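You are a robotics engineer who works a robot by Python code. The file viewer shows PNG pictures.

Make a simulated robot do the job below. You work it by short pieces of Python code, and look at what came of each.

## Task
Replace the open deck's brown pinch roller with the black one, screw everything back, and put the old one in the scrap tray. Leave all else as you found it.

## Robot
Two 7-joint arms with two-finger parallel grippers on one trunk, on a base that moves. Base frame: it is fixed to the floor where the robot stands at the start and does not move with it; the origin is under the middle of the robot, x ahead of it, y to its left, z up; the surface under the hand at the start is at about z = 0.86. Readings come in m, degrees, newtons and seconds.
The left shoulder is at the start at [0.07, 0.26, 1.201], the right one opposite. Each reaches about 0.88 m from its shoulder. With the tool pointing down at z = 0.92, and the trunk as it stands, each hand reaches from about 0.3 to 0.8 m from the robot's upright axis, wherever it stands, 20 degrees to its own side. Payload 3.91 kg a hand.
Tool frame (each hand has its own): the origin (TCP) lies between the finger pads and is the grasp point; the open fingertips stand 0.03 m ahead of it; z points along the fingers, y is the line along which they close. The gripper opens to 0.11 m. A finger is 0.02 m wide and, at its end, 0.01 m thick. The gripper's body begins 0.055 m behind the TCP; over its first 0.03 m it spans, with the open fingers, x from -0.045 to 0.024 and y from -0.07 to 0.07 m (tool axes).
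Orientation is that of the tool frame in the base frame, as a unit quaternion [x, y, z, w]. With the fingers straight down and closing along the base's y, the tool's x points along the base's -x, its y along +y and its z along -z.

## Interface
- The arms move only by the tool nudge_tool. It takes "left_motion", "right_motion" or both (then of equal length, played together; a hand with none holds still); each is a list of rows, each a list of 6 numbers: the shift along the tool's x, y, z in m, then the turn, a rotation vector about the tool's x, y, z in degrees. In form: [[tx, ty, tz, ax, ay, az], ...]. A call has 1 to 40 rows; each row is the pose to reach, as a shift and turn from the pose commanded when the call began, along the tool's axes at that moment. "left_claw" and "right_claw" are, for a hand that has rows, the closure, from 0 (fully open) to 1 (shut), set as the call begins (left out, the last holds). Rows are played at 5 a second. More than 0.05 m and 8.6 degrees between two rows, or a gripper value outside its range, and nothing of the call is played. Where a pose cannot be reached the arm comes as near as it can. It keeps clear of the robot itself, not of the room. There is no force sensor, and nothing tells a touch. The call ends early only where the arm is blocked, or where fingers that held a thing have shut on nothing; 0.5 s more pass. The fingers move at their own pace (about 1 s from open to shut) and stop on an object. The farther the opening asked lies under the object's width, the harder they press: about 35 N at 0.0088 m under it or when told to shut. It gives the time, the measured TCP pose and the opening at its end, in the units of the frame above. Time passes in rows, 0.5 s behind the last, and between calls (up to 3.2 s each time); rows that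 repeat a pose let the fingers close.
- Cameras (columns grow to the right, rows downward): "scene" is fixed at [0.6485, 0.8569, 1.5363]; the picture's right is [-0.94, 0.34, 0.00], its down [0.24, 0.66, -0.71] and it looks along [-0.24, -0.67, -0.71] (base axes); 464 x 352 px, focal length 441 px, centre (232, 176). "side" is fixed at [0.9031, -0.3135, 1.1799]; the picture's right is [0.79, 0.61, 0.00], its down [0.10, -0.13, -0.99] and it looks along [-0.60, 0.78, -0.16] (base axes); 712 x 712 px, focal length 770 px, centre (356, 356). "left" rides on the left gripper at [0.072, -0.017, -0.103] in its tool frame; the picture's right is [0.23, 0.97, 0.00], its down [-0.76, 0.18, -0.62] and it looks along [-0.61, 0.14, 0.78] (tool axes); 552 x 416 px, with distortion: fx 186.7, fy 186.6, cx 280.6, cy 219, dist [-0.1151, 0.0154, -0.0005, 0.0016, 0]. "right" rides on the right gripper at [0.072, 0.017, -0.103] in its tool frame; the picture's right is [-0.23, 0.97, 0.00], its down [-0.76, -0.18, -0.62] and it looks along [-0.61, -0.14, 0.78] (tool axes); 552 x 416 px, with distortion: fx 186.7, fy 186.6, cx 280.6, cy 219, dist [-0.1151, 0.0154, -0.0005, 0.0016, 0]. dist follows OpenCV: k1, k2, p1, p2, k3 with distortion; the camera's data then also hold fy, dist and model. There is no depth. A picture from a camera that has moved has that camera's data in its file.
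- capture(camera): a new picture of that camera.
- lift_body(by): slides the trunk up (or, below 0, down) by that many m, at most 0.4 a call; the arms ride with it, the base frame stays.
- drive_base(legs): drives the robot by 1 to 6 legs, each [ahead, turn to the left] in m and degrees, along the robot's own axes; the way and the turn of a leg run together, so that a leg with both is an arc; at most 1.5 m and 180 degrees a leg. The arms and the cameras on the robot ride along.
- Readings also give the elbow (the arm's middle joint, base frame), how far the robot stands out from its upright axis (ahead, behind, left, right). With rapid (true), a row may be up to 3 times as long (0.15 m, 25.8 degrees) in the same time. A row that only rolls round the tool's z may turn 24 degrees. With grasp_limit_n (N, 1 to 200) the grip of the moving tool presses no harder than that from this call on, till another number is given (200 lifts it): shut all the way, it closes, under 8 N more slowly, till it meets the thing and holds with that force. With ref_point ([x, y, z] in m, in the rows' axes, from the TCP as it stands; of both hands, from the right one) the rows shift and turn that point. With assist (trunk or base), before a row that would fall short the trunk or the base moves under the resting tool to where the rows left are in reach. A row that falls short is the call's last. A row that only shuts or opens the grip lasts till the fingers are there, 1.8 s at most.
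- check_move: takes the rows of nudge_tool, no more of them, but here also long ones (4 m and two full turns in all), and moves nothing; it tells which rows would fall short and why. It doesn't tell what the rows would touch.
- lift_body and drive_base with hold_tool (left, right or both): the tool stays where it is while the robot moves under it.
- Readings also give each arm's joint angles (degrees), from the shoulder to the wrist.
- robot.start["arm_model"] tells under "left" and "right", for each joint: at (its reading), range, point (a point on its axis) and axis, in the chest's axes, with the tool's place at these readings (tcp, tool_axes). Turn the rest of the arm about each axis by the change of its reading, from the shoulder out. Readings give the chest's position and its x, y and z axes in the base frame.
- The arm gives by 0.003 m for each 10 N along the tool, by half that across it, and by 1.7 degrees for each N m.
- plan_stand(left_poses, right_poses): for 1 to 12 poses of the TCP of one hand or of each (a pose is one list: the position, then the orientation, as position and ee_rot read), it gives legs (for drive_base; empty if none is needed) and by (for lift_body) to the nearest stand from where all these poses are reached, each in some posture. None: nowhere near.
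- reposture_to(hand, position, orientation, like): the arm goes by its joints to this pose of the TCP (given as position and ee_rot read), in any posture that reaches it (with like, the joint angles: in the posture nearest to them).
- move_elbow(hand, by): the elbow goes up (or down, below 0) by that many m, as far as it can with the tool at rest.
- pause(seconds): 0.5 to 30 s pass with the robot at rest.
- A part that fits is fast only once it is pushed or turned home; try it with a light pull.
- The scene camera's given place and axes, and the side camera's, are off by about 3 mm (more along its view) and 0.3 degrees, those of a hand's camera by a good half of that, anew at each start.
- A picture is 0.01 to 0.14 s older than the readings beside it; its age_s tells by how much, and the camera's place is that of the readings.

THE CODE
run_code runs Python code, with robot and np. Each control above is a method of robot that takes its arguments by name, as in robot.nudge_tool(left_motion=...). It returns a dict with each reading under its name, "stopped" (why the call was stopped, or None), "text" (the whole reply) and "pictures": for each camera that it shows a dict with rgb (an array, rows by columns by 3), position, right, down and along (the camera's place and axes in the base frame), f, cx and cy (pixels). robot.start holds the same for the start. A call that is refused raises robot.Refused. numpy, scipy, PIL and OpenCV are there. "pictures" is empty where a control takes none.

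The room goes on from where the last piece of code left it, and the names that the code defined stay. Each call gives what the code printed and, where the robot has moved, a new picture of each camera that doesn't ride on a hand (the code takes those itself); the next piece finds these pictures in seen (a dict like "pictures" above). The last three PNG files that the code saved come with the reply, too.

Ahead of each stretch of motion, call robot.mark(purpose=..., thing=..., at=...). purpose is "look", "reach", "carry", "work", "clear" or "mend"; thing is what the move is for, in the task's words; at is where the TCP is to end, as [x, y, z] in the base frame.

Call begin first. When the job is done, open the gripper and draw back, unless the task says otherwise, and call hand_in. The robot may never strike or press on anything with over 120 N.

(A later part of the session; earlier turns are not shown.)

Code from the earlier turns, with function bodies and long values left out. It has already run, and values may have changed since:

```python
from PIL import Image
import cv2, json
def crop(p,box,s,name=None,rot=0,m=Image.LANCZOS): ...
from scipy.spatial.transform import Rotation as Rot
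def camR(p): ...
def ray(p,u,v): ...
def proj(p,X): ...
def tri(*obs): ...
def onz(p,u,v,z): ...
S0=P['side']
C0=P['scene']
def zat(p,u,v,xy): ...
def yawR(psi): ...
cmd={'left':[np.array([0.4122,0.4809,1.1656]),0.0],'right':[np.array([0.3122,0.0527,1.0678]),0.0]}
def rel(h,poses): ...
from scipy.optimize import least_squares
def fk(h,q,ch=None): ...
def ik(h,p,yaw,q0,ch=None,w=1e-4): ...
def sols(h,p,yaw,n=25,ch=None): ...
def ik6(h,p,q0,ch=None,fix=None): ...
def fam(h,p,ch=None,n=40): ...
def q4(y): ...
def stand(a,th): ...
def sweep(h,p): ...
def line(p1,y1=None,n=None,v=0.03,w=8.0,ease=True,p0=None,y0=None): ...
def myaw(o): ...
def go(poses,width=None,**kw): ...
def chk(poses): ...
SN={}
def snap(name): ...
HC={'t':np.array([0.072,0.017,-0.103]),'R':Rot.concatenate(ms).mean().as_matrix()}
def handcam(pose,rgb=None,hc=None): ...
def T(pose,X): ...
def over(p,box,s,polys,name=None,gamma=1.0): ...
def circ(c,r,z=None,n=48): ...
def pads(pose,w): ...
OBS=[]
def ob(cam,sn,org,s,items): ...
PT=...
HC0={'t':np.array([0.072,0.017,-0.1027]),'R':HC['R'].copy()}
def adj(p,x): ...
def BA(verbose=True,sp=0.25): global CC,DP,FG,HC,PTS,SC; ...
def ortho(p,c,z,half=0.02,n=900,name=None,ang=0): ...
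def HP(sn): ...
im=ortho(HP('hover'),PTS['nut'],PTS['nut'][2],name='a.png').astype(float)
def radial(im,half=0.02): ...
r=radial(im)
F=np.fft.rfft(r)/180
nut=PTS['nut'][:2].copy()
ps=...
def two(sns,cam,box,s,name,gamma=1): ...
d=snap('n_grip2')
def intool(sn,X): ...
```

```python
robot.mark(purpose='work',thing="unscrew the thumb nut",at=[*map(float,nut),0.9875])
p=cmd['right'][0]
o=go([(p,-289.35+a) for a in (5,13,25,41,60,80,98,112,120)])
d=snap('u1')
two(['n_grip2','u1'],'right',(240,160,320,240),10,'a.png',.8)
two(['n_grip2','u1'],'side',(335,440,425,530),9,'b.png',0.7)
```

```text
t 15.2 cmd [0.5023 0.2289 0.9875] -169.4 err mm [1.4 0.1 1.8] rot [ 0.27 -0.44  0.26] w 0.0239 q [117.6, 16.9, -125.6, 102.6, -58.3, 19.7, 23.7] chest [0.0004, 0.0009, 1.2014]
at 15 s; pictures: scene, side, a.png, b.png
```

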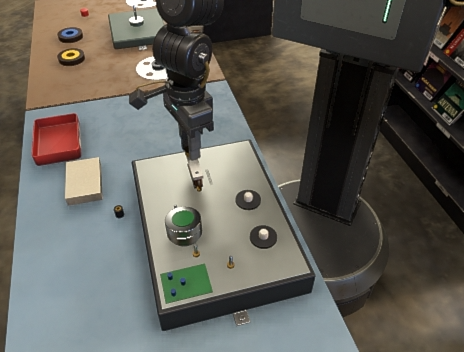

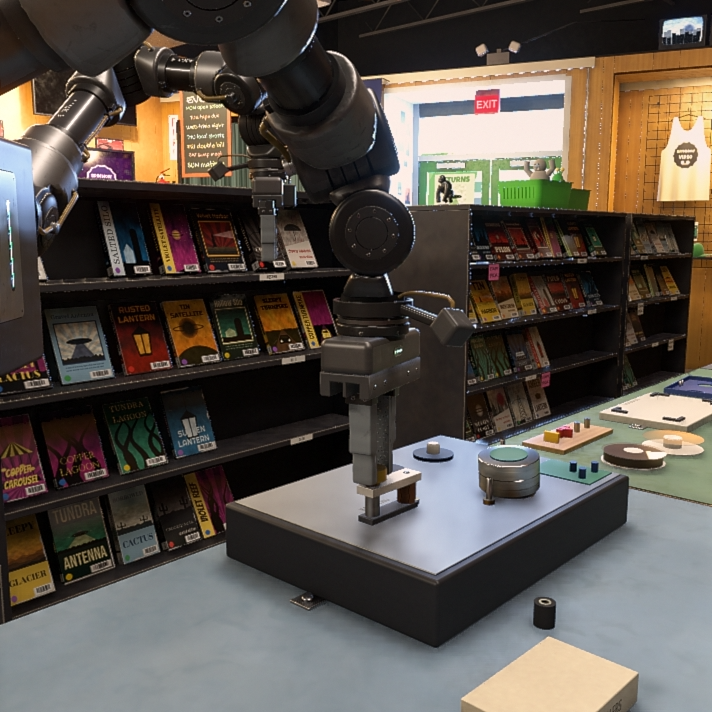

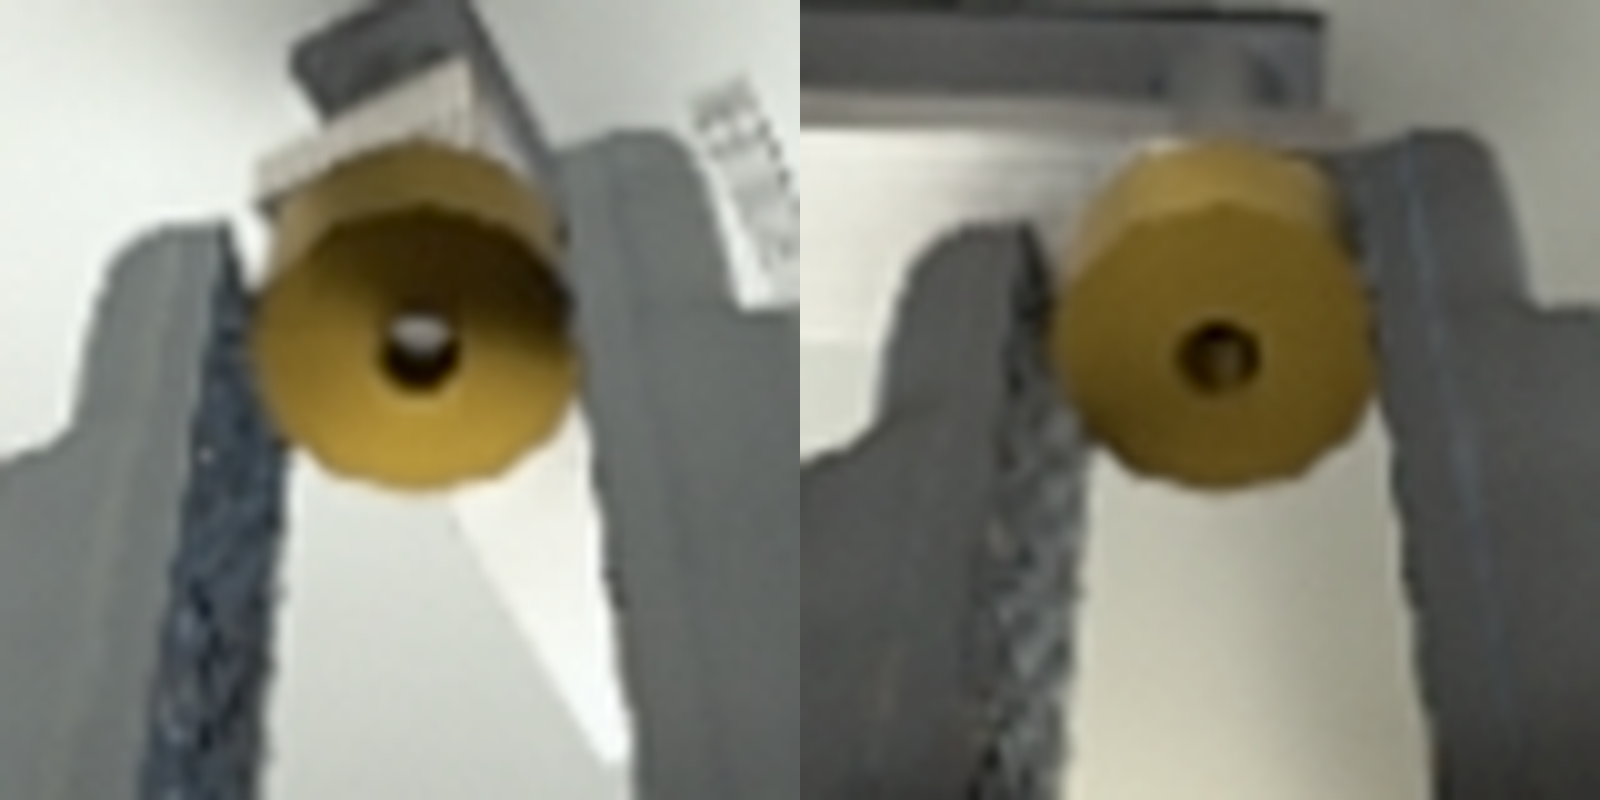

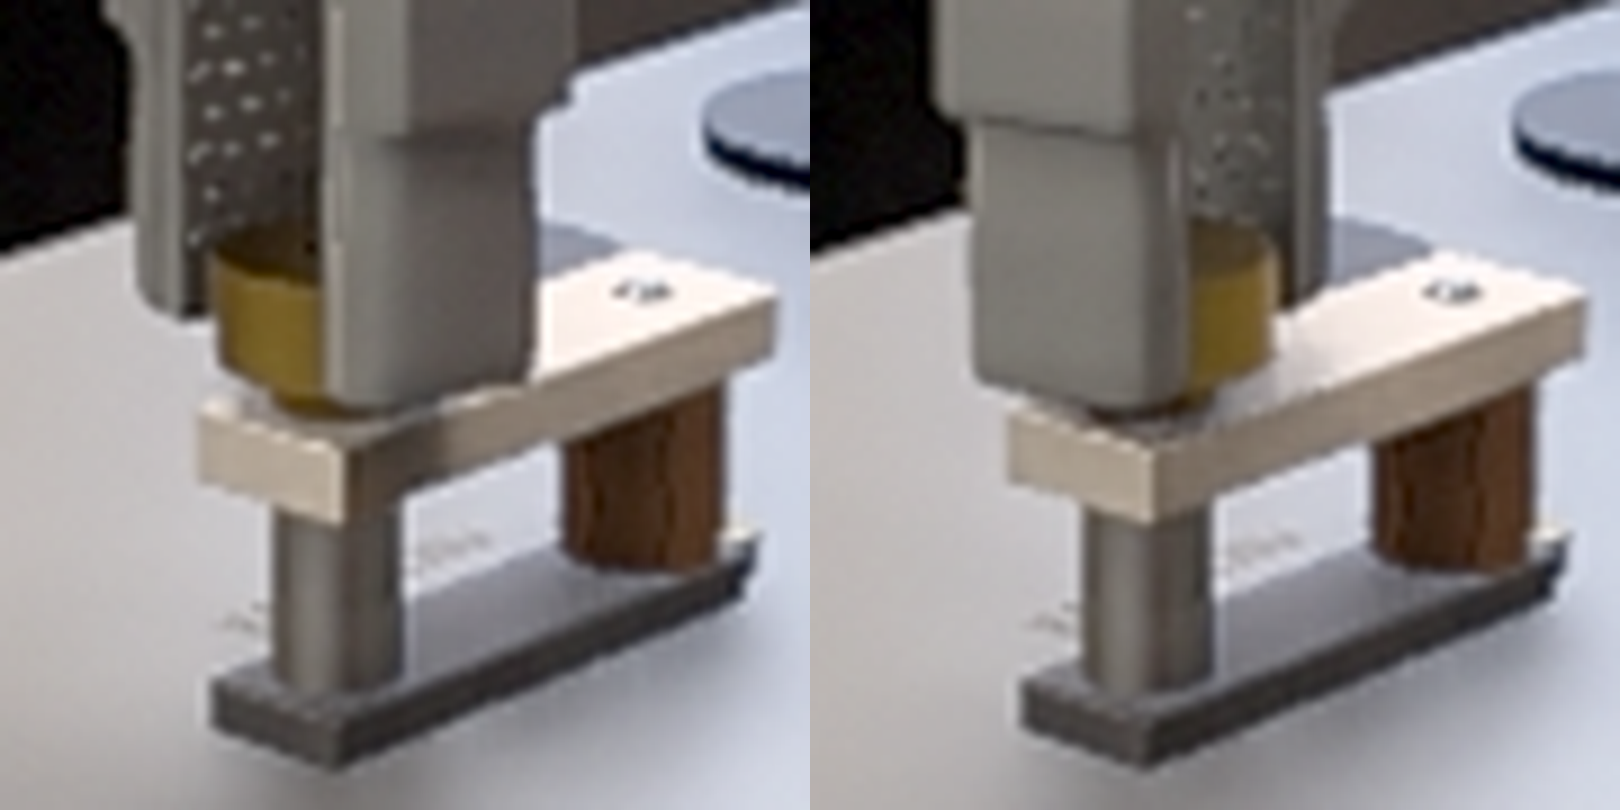

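```python
def roll(y1,dz=0,w=22):
    p0,y0=cmd['right'];return line(p0+[0,0,dz],y1,w=w)
try:
    o=go(roll(10.65,0.0012))
except robot.Refused as e:
    print('refused',e)
d=snap('u2')
two(['n_grip2','u2'],'right',(240,160,320,240),10,'a.png',.8)
two(['n_grip2','u2'],'side',(335,440,425,530),9,'b.png',0.7)
crop(SN['u1']['right'],(130,100,380,260),5,'c.png')
```

```text
t 17.8 cmd [0.5023 0.2289 0.9887] 10.7 err mm [1.3 0.  1.1] rot [ 0.12 -0.1   0.02] w 0.023 q [119.7, 15.5, -129.7, 103.0, -53.9, 21.1, -154.6] chest [0.0003, 0.0005, 1.2018]
at 18 s; pictures: scene, side, a.png, b.png, c.png
```

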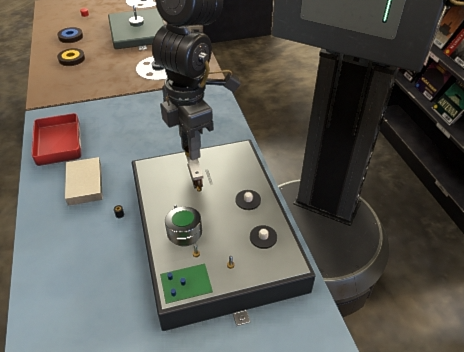

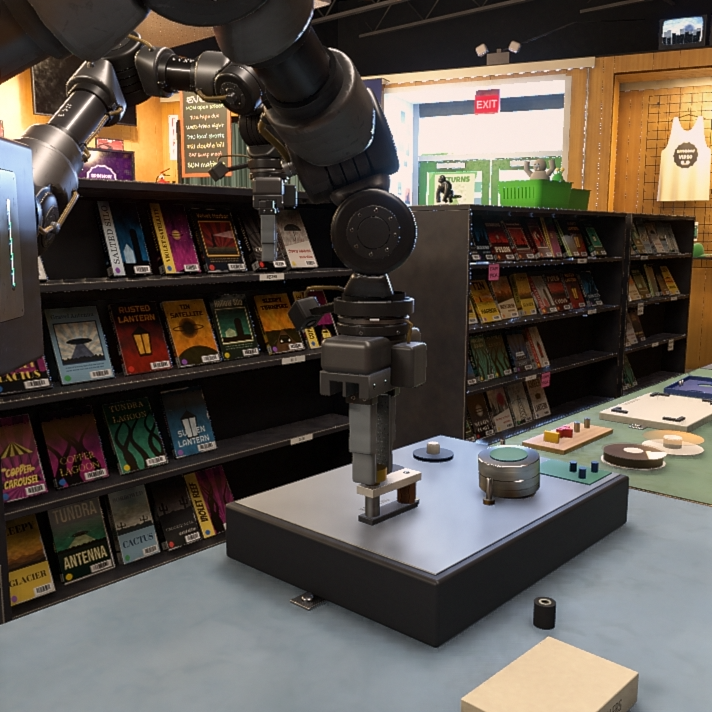

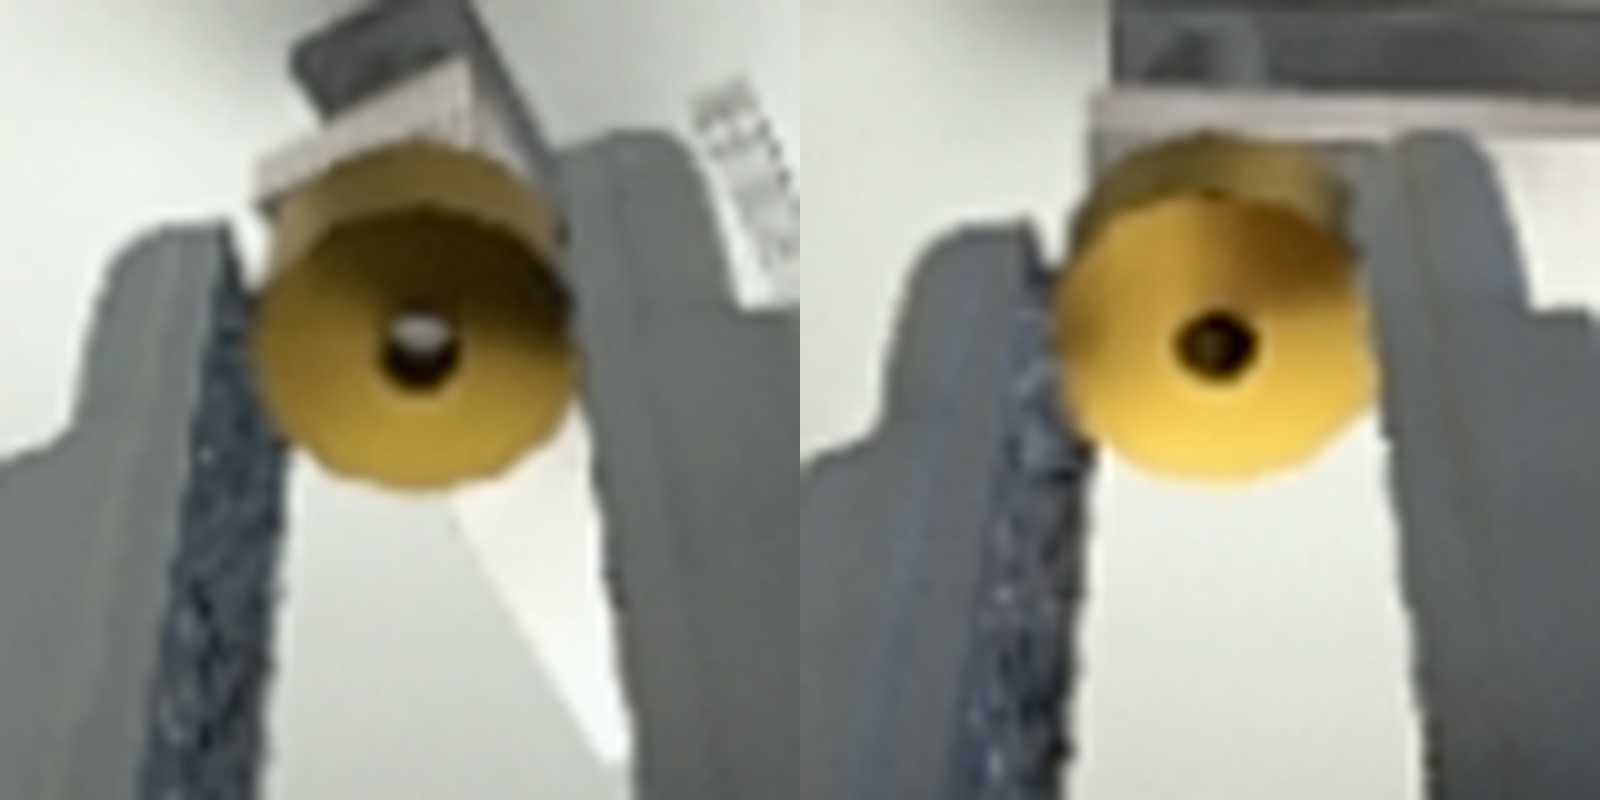

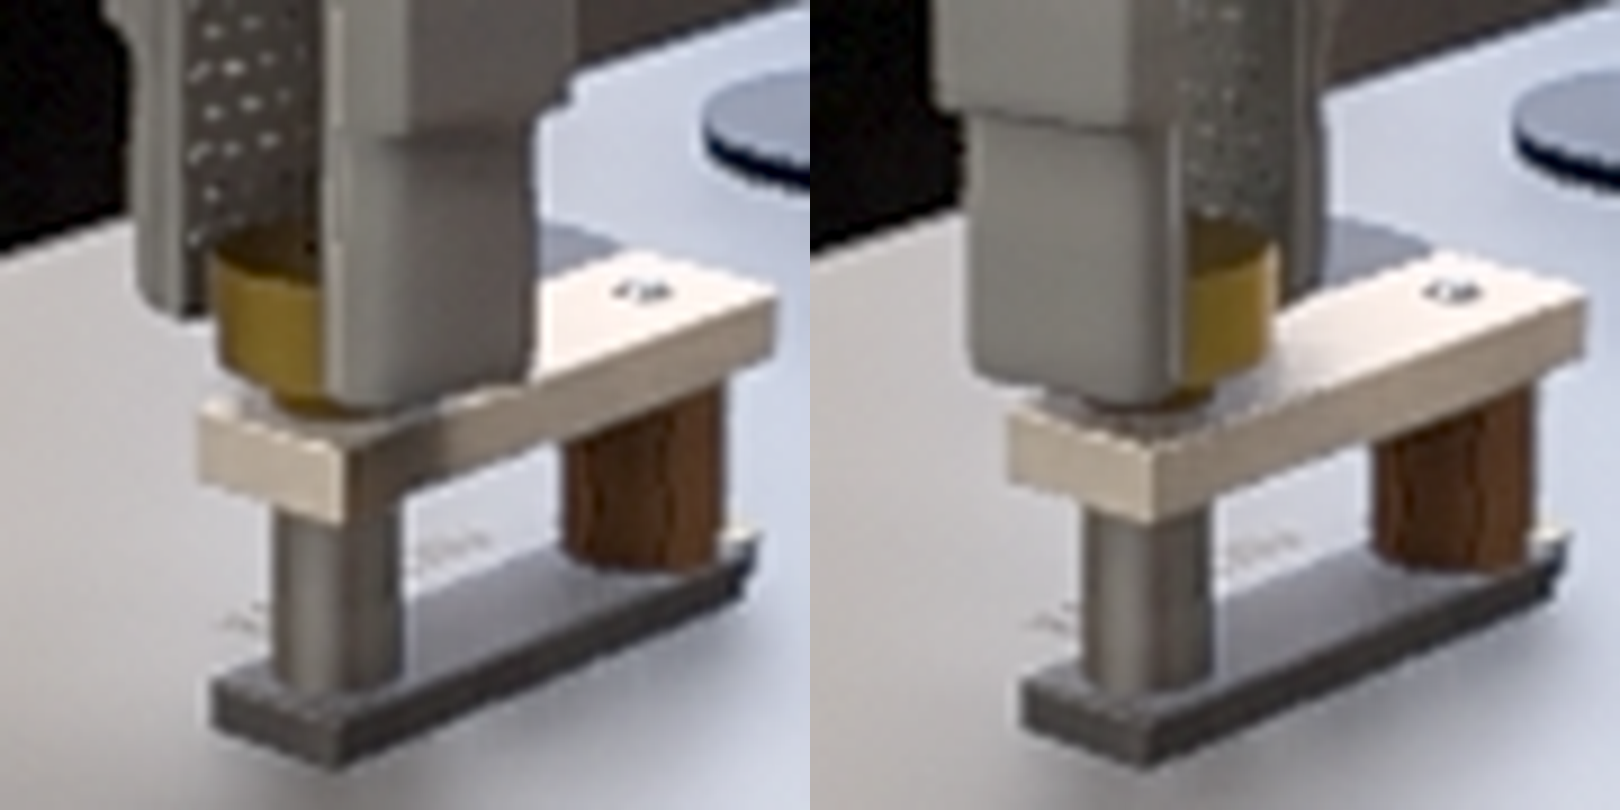

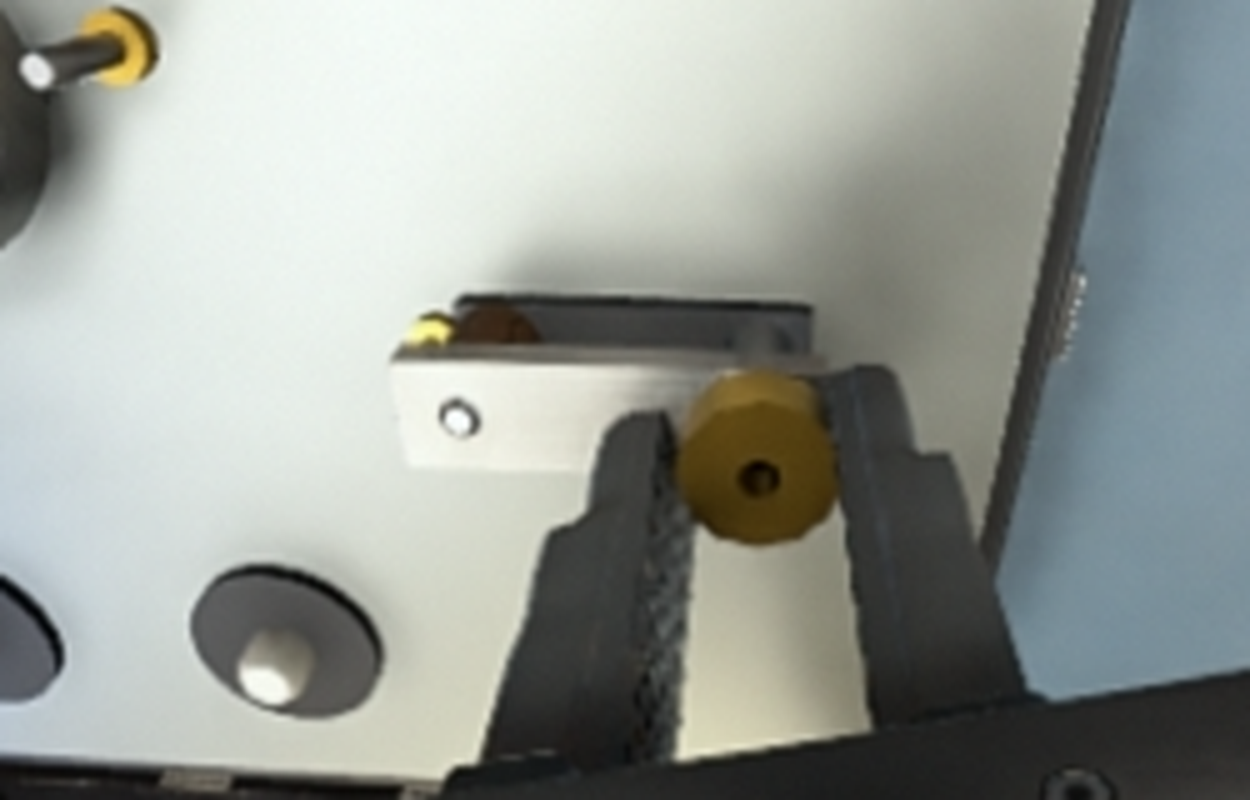

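```python
def grip(w,**kw): return go([tuple(cmd['right'])],width=w,**kw)
o=grip(0.034)
d=snap('u2o')
o=go(roll(-289.35,-0.0007,w=23))
d=snap('u2b')
two(['u2o','u2b'],'right',(240,160,320,240),10,'a.png',.8)
two(['n_open','u2b'],'side',(352,458,388,500),22,'b.png',0.7)
def colprof(sn,x0,x1,y0,y1):
    a=SN[sn]['side']['rgb'].astype(float)[y0:y1,x0:x1].mean(1);return a
for k in ('n_open','u2b'): print(k,colprof(k,364,372,460,490)[:,2].round(0))
```

```text
t 18.3 cmd [0.5023 0.2289 0.9887] 10.7 err mm [-1.1 -0.9  0.3] rot [ 0.12 -0.1   0.13] w 0.0342 q [119.7, 15.6, -129.7, 103.1, -53.8, 21.1, -154.8] chest [-0.0002, -0.0002, 1.2016]
t 22.0 cmd [0.5023 0.2289 0.988 ] -289.4 err mm [-1.4 -0.5  0.6] rot [-0.03 -0.16 -0.35] w 0.0342 q [110.8, 20.2, -113.7, 101.1, -70.4, 16.0, 140.9] chest [-0.0005, 0.0001, 1.2016]
n_open [110. 108. 104.  96.  87.  80.  76.  48.  55.  68.  65.  55.  27.  19.  17.  16.  16.  17.  17.  17.  18.  19.  22.  30.  21.  31.  55.  91. 113.
 138.]
u2b [ 74.  71.  68.  78.  68.  66.  41.  43.  59.  56.  52.  29.  19.  17.  17.  16.  15.  16.  17.  18.  19.  24.  30.  21.  31.  55.  83.  90. 114.
 131.]
at 22 s; pictures: scene, side, a.png, b.png
```

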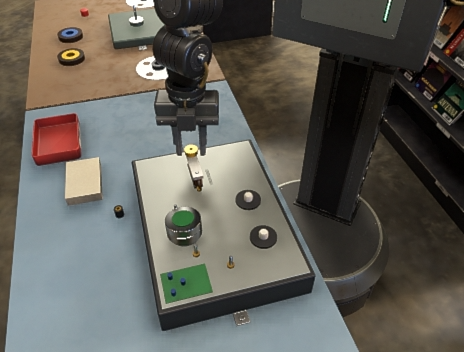

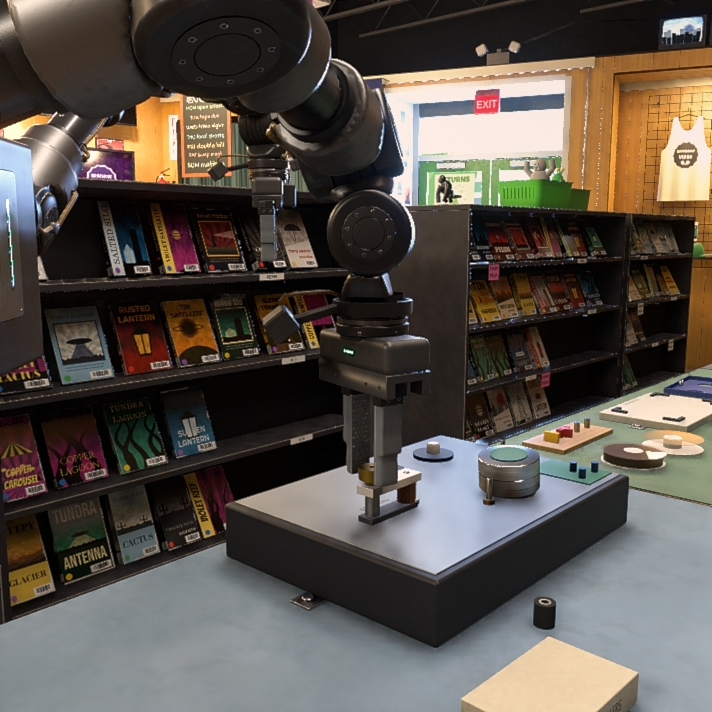

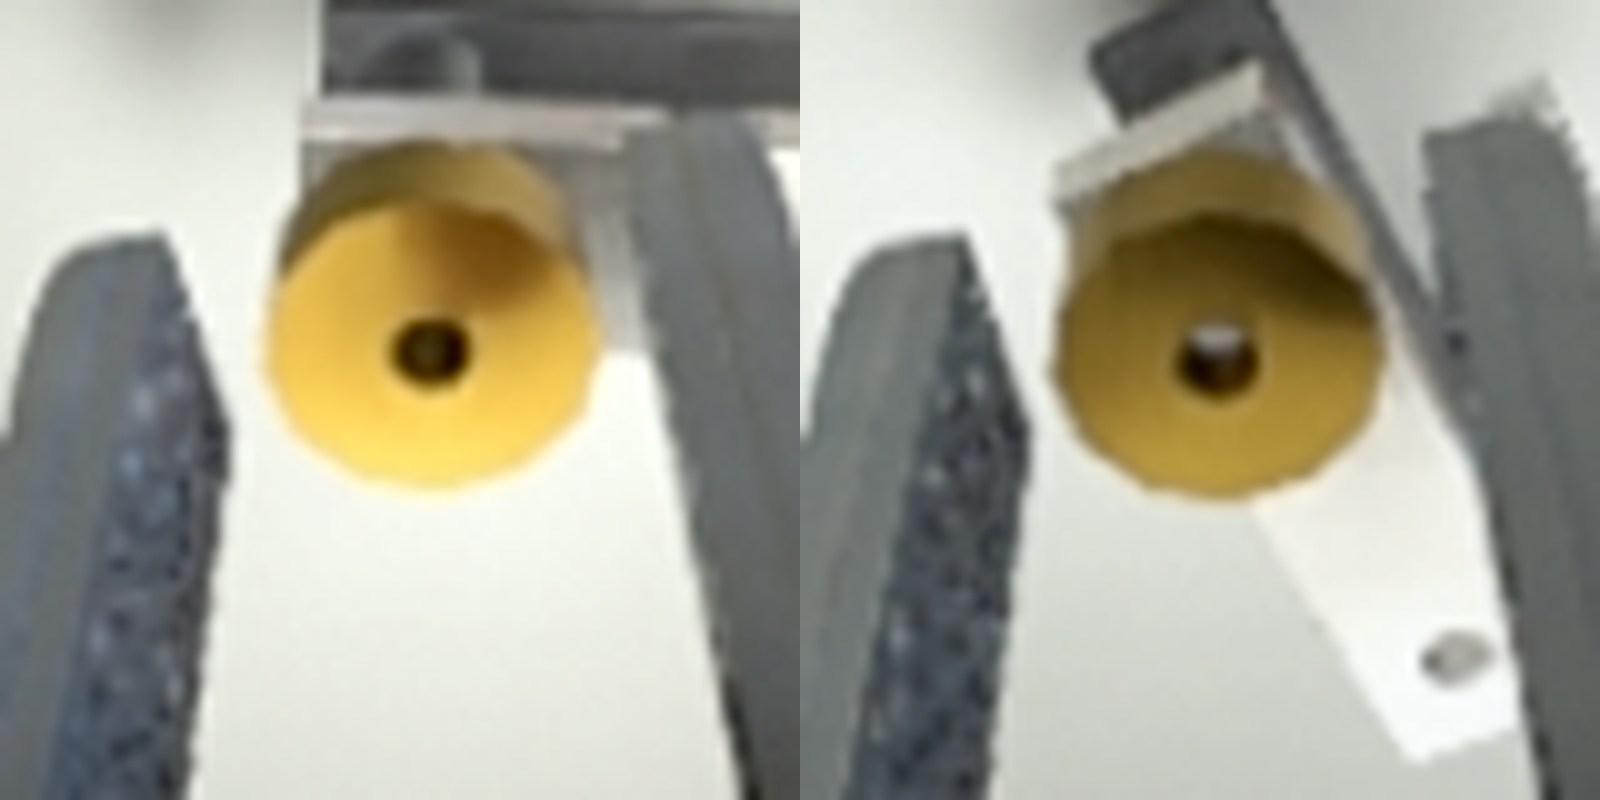

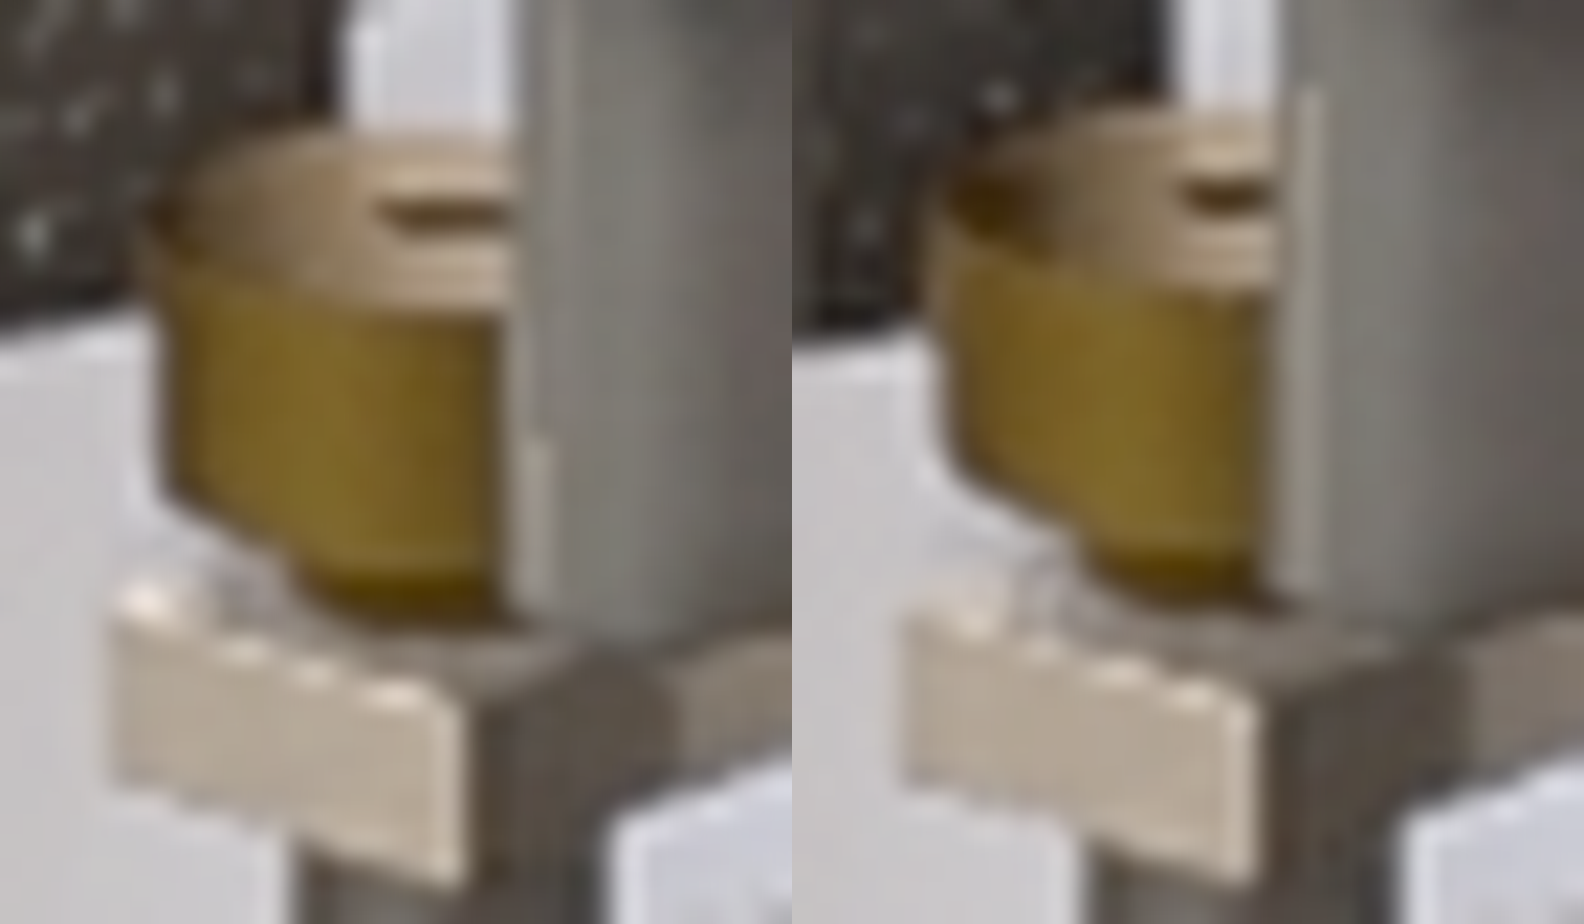

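```python
nut=np.array([0.5026,0.2295])
o=go([(np.array([*nut,0.9878]),-289.35)]*2,width=0.0)
d=snap('u3g')
o=go(roll(10.65,0.0023,w=23))
d=snap('u3')
two(['u3g','u3'],'right',(240,160,320,240),10,'a.png',.8)
two(['u2','u3'],'side',(360,458,396,500),22,'b.png',0.7)
for k in ('u1','u2','u2o','u3'): print(k,colprof(k,380,385,466,490)[:,2].round(0))
```

```text
t 22.7 cmd [0.5026 0.2295 0.9878] -289.4 err mm [-0.8 -0.7  1. ] rot [ 0.07 -0.09 -0.19] w 0.025 q [110.8, 20.2, -113.7, 101.0, -70.4, 16.0, 140.6] chest [-0.0002, -0.0001, 1.2016]
t 26.3 cmd [0.5026 0.2295 0.9901] 10.6 err mm [-1.9  0.1  1. ] rot [-0.01  0.11 -0.1 ] w 0.025 q [120.5, 14.9, -131.3, 103.2, -52.1, 21.8, -154.2] chest [0.0003, 0.0005, 1.2008]
u1 [ 20.  20.  18.  17.  19.  20.  15.  15.  16.  16.  16.  16.  15.  16.  22.  42.  79.  99. 101. 103.  85.  70.  66.  68.]
u2 [ 13.  10.   6.  11.  22.  17.  16.  15.  16.  16.  16.  16.  16.  20.  32.  61.  86.  93.  96. 100.  97.  80.  74.  76.]
u2o [ 21.  18.  15.  17.  23.  19.  17.  17.  17.  17.  16.  15.  17.  20.  33.  63.  89.  98. 102. 105.  96.  81.  75.  77.]
u3 [13. 10. 12. 24. 20. 17. 18. 17. 16. 16. 15. 16. 19. 32. 59. 88. 93. 95. 95. 96. 97. 82. 76. 78.]
at 26 s; pictures: scene, side, a.png, b.png
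```

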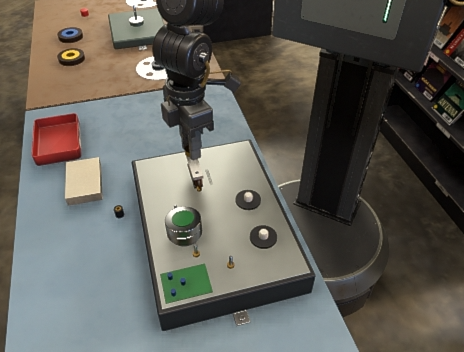

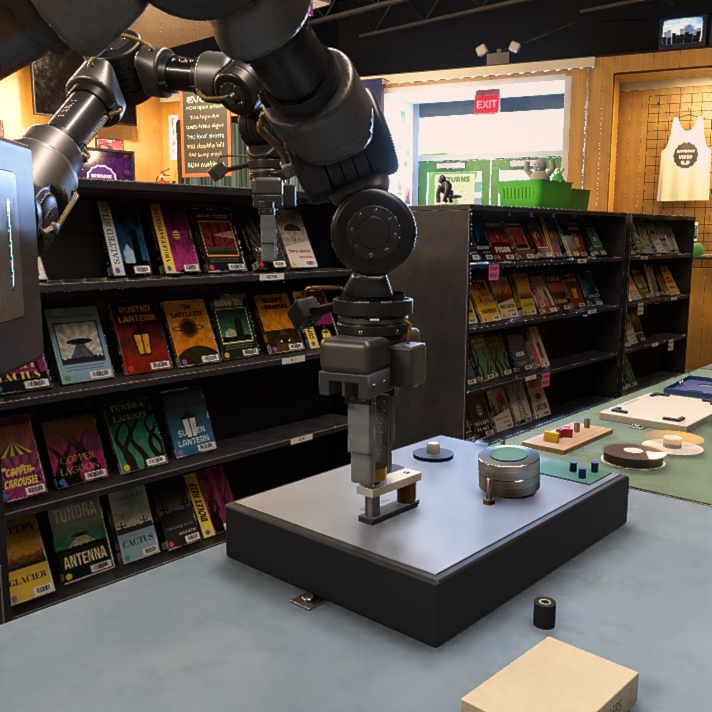

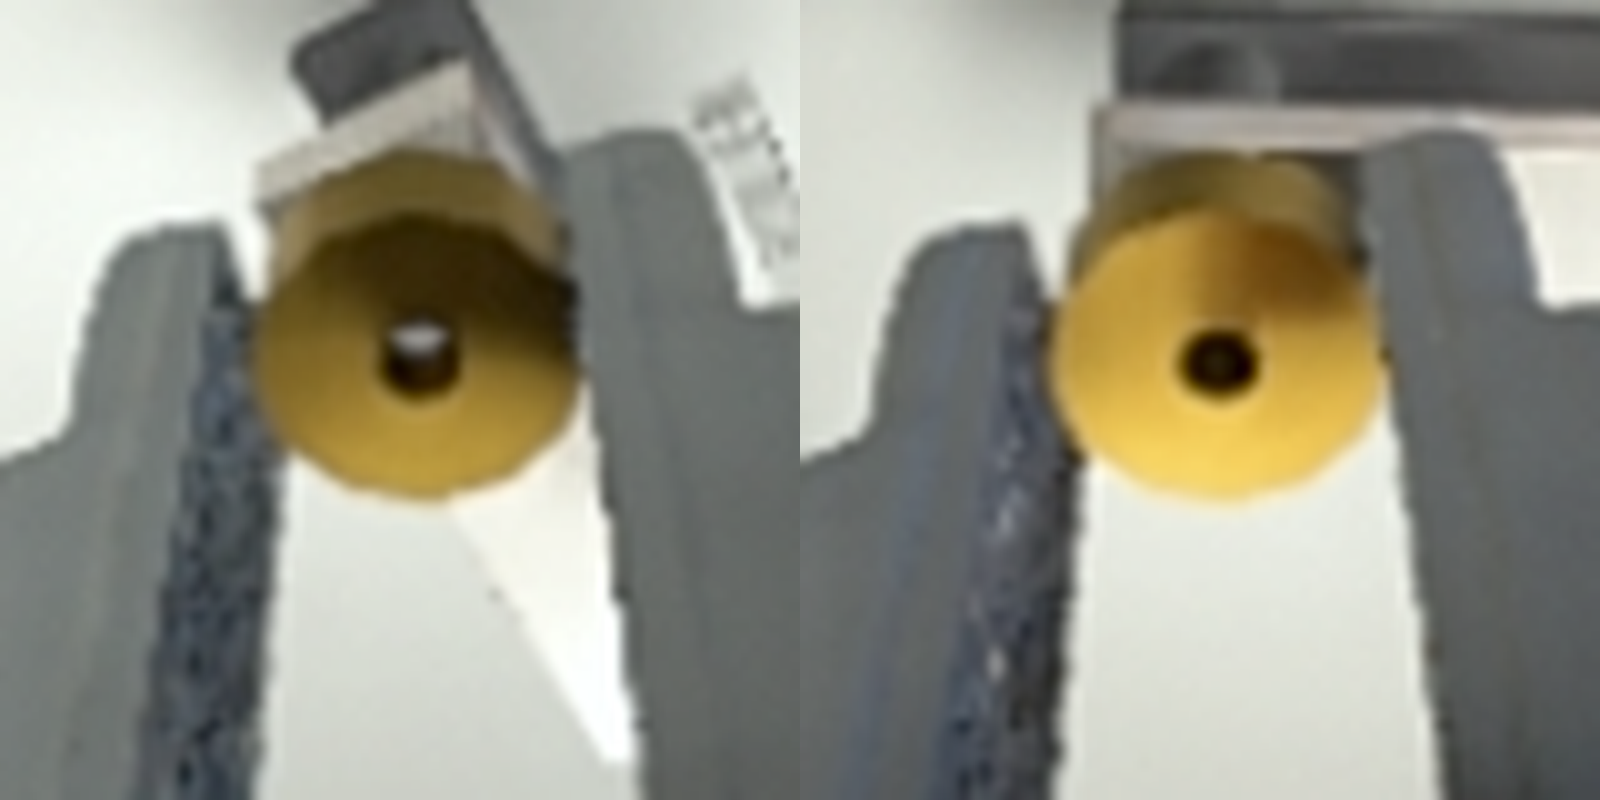

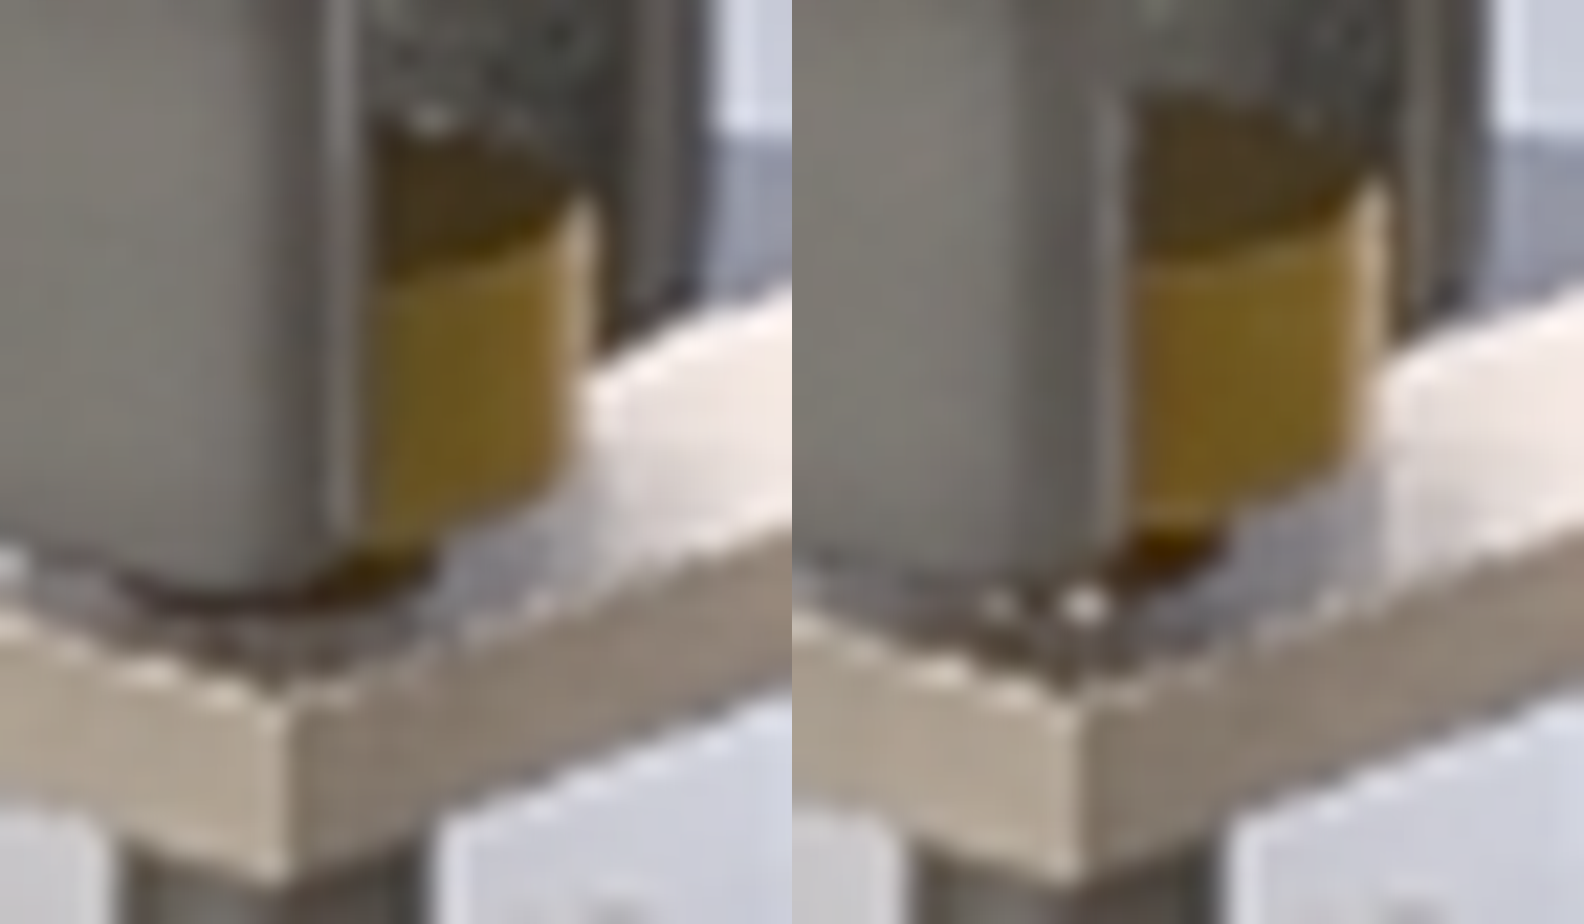

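```python
def nutfit(sn,zt,name=None):
    # top outline of the nut in tool frame; zt = tool z of nut top. image: right = tool y, up = tool x
    pose=(np.zeros(3),0.);p=handcam(pose,SN[sn]['right']['rgb'])
    rgb=np.asarray(p['rgb']).astype(np.float32);B=np.log(rgb[...,2]+25)
    a=np.radians(np.arange(120,241,2.));rr=np.arange(0.0095,0.0155,0.00005)
    X=np.stack([np.outer(np.cos(a),rr).ravel(),np.outer(np.sin(a),rr).ravel(),np.full(len(a)*len(rr),zt)],1)
    uv=(proj(p,T(pose,X))-.5).astype(np.float32).reshape(len(a),len(rr),2)
    Y=rgb@np.array([.3,.4,.3],np.float32)
    s=cv2.remap(Y,uv[...,0],uv[...,1],cv2.INTER_CUBIC);g=np.gradient(cv2.GaussianBlur(s,(41,1),6),axis=1);r=rr[g.argmax(1)]*1000
    A=np.stack([np.ones_like(a),np.cos(a),np.sin(a),np.cos(12*a),np.sin(12*a)],1);c=np.linalg.lstsq(A,r,rcond=None)[0]
    return 'amp %.2f vertex at tool angle %.1f'%(np.hypot(c[3],c[4]),np.degrees(np.arctan2(c[4],c[3]))/12),c[:3].round(2)
o=grip(0.034);d=snap('u3o')
for k in ('n_open','n_grip2','u1','u2','u2o','u2b','u3g','u3','u3o'): print(k,nutfit(k,0.0205))
ims=[ortho(handcam((np.zeros(3),0.),SN[k]['right']['rgb']),[0,0],-0.0205,n=520,ang=90) for k in ('n_open','n_grip2','u2','u2o','u2b','u3o')]
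Image.fromarray(np.vstack([np.hstack(ims[:3]),np.hstack(ims[3:])])).save('a.png')
```

```text
t 27.0 cmd [0.5026 0.2295 0.9901] 10.6 err mm [0.1 1.  0.5] rot [-0.01  0.11  0.02] w 0.0335 q [120.7, 14.9, -131.3, 103.0, -52.2, 22.1, -154.5] chest [0.0005, 0.0002, 1.2009]
n_open ('amp 0.12 vertex at tool angle -13.4', array([12.65, -0.62,  0.01]))
n_grip2 ('amp 0.22 vertex at tool angle -14.5', array([12.31, -0.72, -0.06]))
u1 ('amp 0.22 vertex at tool angle -14.2', array([12.25, -0.74, -0.06]))
u2 ('amp 0.20 vertex at tool angle 4.9', array([13.81,  1.92,  0.34]))
u2o ('amp 0.15 vertex at tool angle 5.4', array([12.89,  0.09,  0.97]))
u2b ('amp 0.16 vertex at tool angle 9.4', array([12.66, -1.03, -0.28]))
u3g ('amp 0.15 vertex at tool angle 11.6', array([12.39, -1.4 , -0.14]))
u3 ('amp 0.15 vertex at tool angle 13.1', array([12.16, -1.64, -0.13]))
u3o ('amp 0.06 vertex at tool angle 7.0', array([12.58,  1.35,  0.44]))
at 27 s; pictures: scene, side, a.png
```

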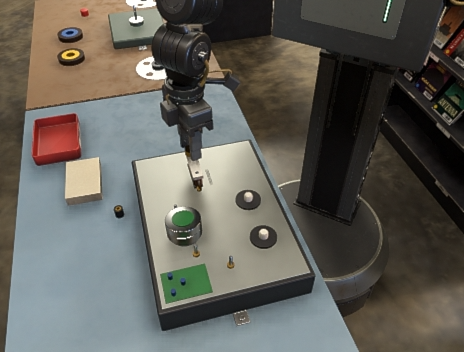

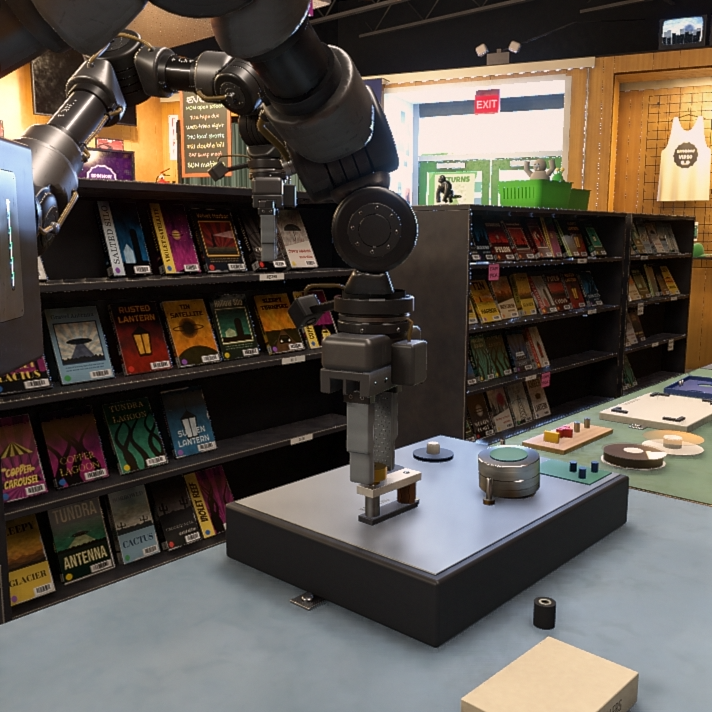

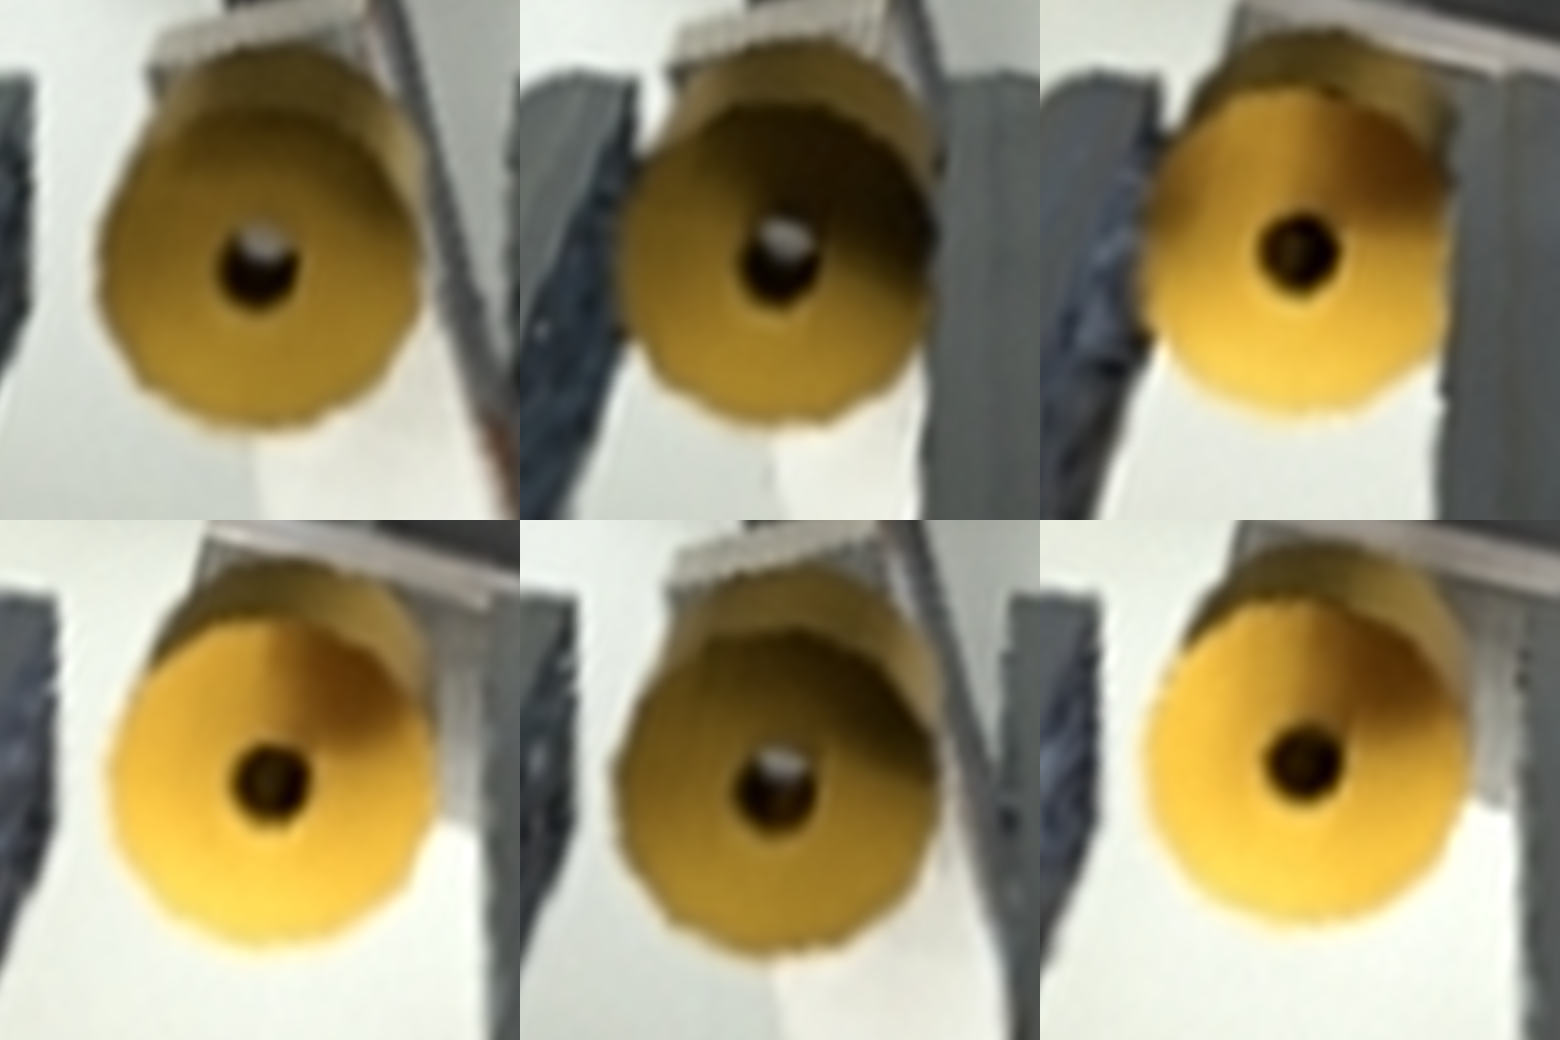

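```python
def nutrise(sn):
    b=colprof(sn,380,385,462,486)[:,2]
    i=max(j for j in range(len(b)-1) if b[j]<50<=b[j+1] and b[max(j-4,0):j].mean()<30)
    v=462+i+(50-b[i])/(b[i+1]-b[i]);return (481.55-v)*0.9
print([round(nutrise(k),2) for k in ('u1','u2','u3','u3o')])
turned=600;h=nutrise('u3');k=3
def stroke():
    global turned,h,k
    k+=1
    go(line([*nut,0.9872+h/1000],-289.35,w=23));snap(f'u{k}b')
    grip(0.0);snap(f'u{k}g')
    go(roll(10.65,0.0023,w=23));snap(f'u{k}');turned+=300
    h1=nutrise(f'u{k}');dh=h1-h;h=h1;print('turned',turned,'rise',round(h,2),round(dh,2));return dh
for i in range(2):
    dh=stroke()
    if not 0.55<dh<1.15 or i==1: break
    grip(0.034);snap(f'u{k}o')
two([f'u{k}g',f'u{k}'],'right',(240,160,320,240),10,'a.png',.8)
two([f'u{k}b',f'u{k}'],'side',(356,458,392,500),22,'b.png',0.7)
```

```text
[np.float64(0.31), np.float64(0.84), np.float64(1.69), np.float64(1.75)]
t 30.8 cmd [0.5026 0.2295 0.9889] -289.4 err mm [-1.3 -0.7  0.5] rot [-0.09 -0.07 -0.28] w 0.0335 q [110.5, 20.2, -112.9, 100.8, -71.4, 15.9, 140.6] chest [0.0004, 0.0001, 1.2009]
t 31.4 cmd [0.5026 0.2295 0.9889] -289.4 err mm [-1.2 -0.6  0.4] rot [-0.09 -0.07 -0.28] w 0.0244 q [110.5, 20.2, -112.9, 100.7, -71.4, 15.9, 140.6] chest [0.0004, -0.0, 1.2009]
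t 35.0 cmd [0.5026 0.2295 0.9912] 10.6 err mm [-1.4  0.1 -1.8] rot [0.   0.   0.37] w 0.0244 q [119.6, 15.6, -129.4, 102.9, -54.3, 21.5, -155.2] chest [0.0004, 0.0005, 1.201]
turned 900 rise 2.51 0.81
t 35.6 cmd [0.5026 0.2295 0.9912] 10.6 err mm [0.7 0.4 0. ] rot [-0.12  0.1  -0.1 ] w 0.0336 q [119.7, 15.6, -129.4, 102.7, -54.4, 21.7, -155.1] chest [0.0006, -0.0, 1.2011]
t 39.3 cmd [0.5026 0.2295 0.9897] -289.4 err mm [-1.  -1.1  1.8] rot [-0.03 -0.16 -0.35] w 0.0336 q [112.0, 19.9, -115.2, 101.3, -69.1, 16.8, 141.3] chest [0.0002, 0.0001, 1.2003]
t 39.9 cmd [0.5026 0.2295 0.9897] -289.4 err mm [-1.  -0.8  1.4] rot [ 0.13 -0.19 -0.03] w 0.0233 q [112.0, 19.8, -115.2, 101.2, -69.1, 16.8, 141.0] chest [0.0003, -0.0, 1.2003]
t 43.6 cmd [0.5026 0.2295 0.992 ] 10.6 err mm [-1.6  0.9  0.2] rot [-0.11 -0.01  0.26] w 0.0236 q [119.7, 15.5, -129.4, 102.8, -54.3, 21.6, -155.2] chest [0.0004, 0.0005, 1.2013]
turned 1200 rise 3.45 0.94
at 44 s; pictures: scene, side, a.png, b.png
```

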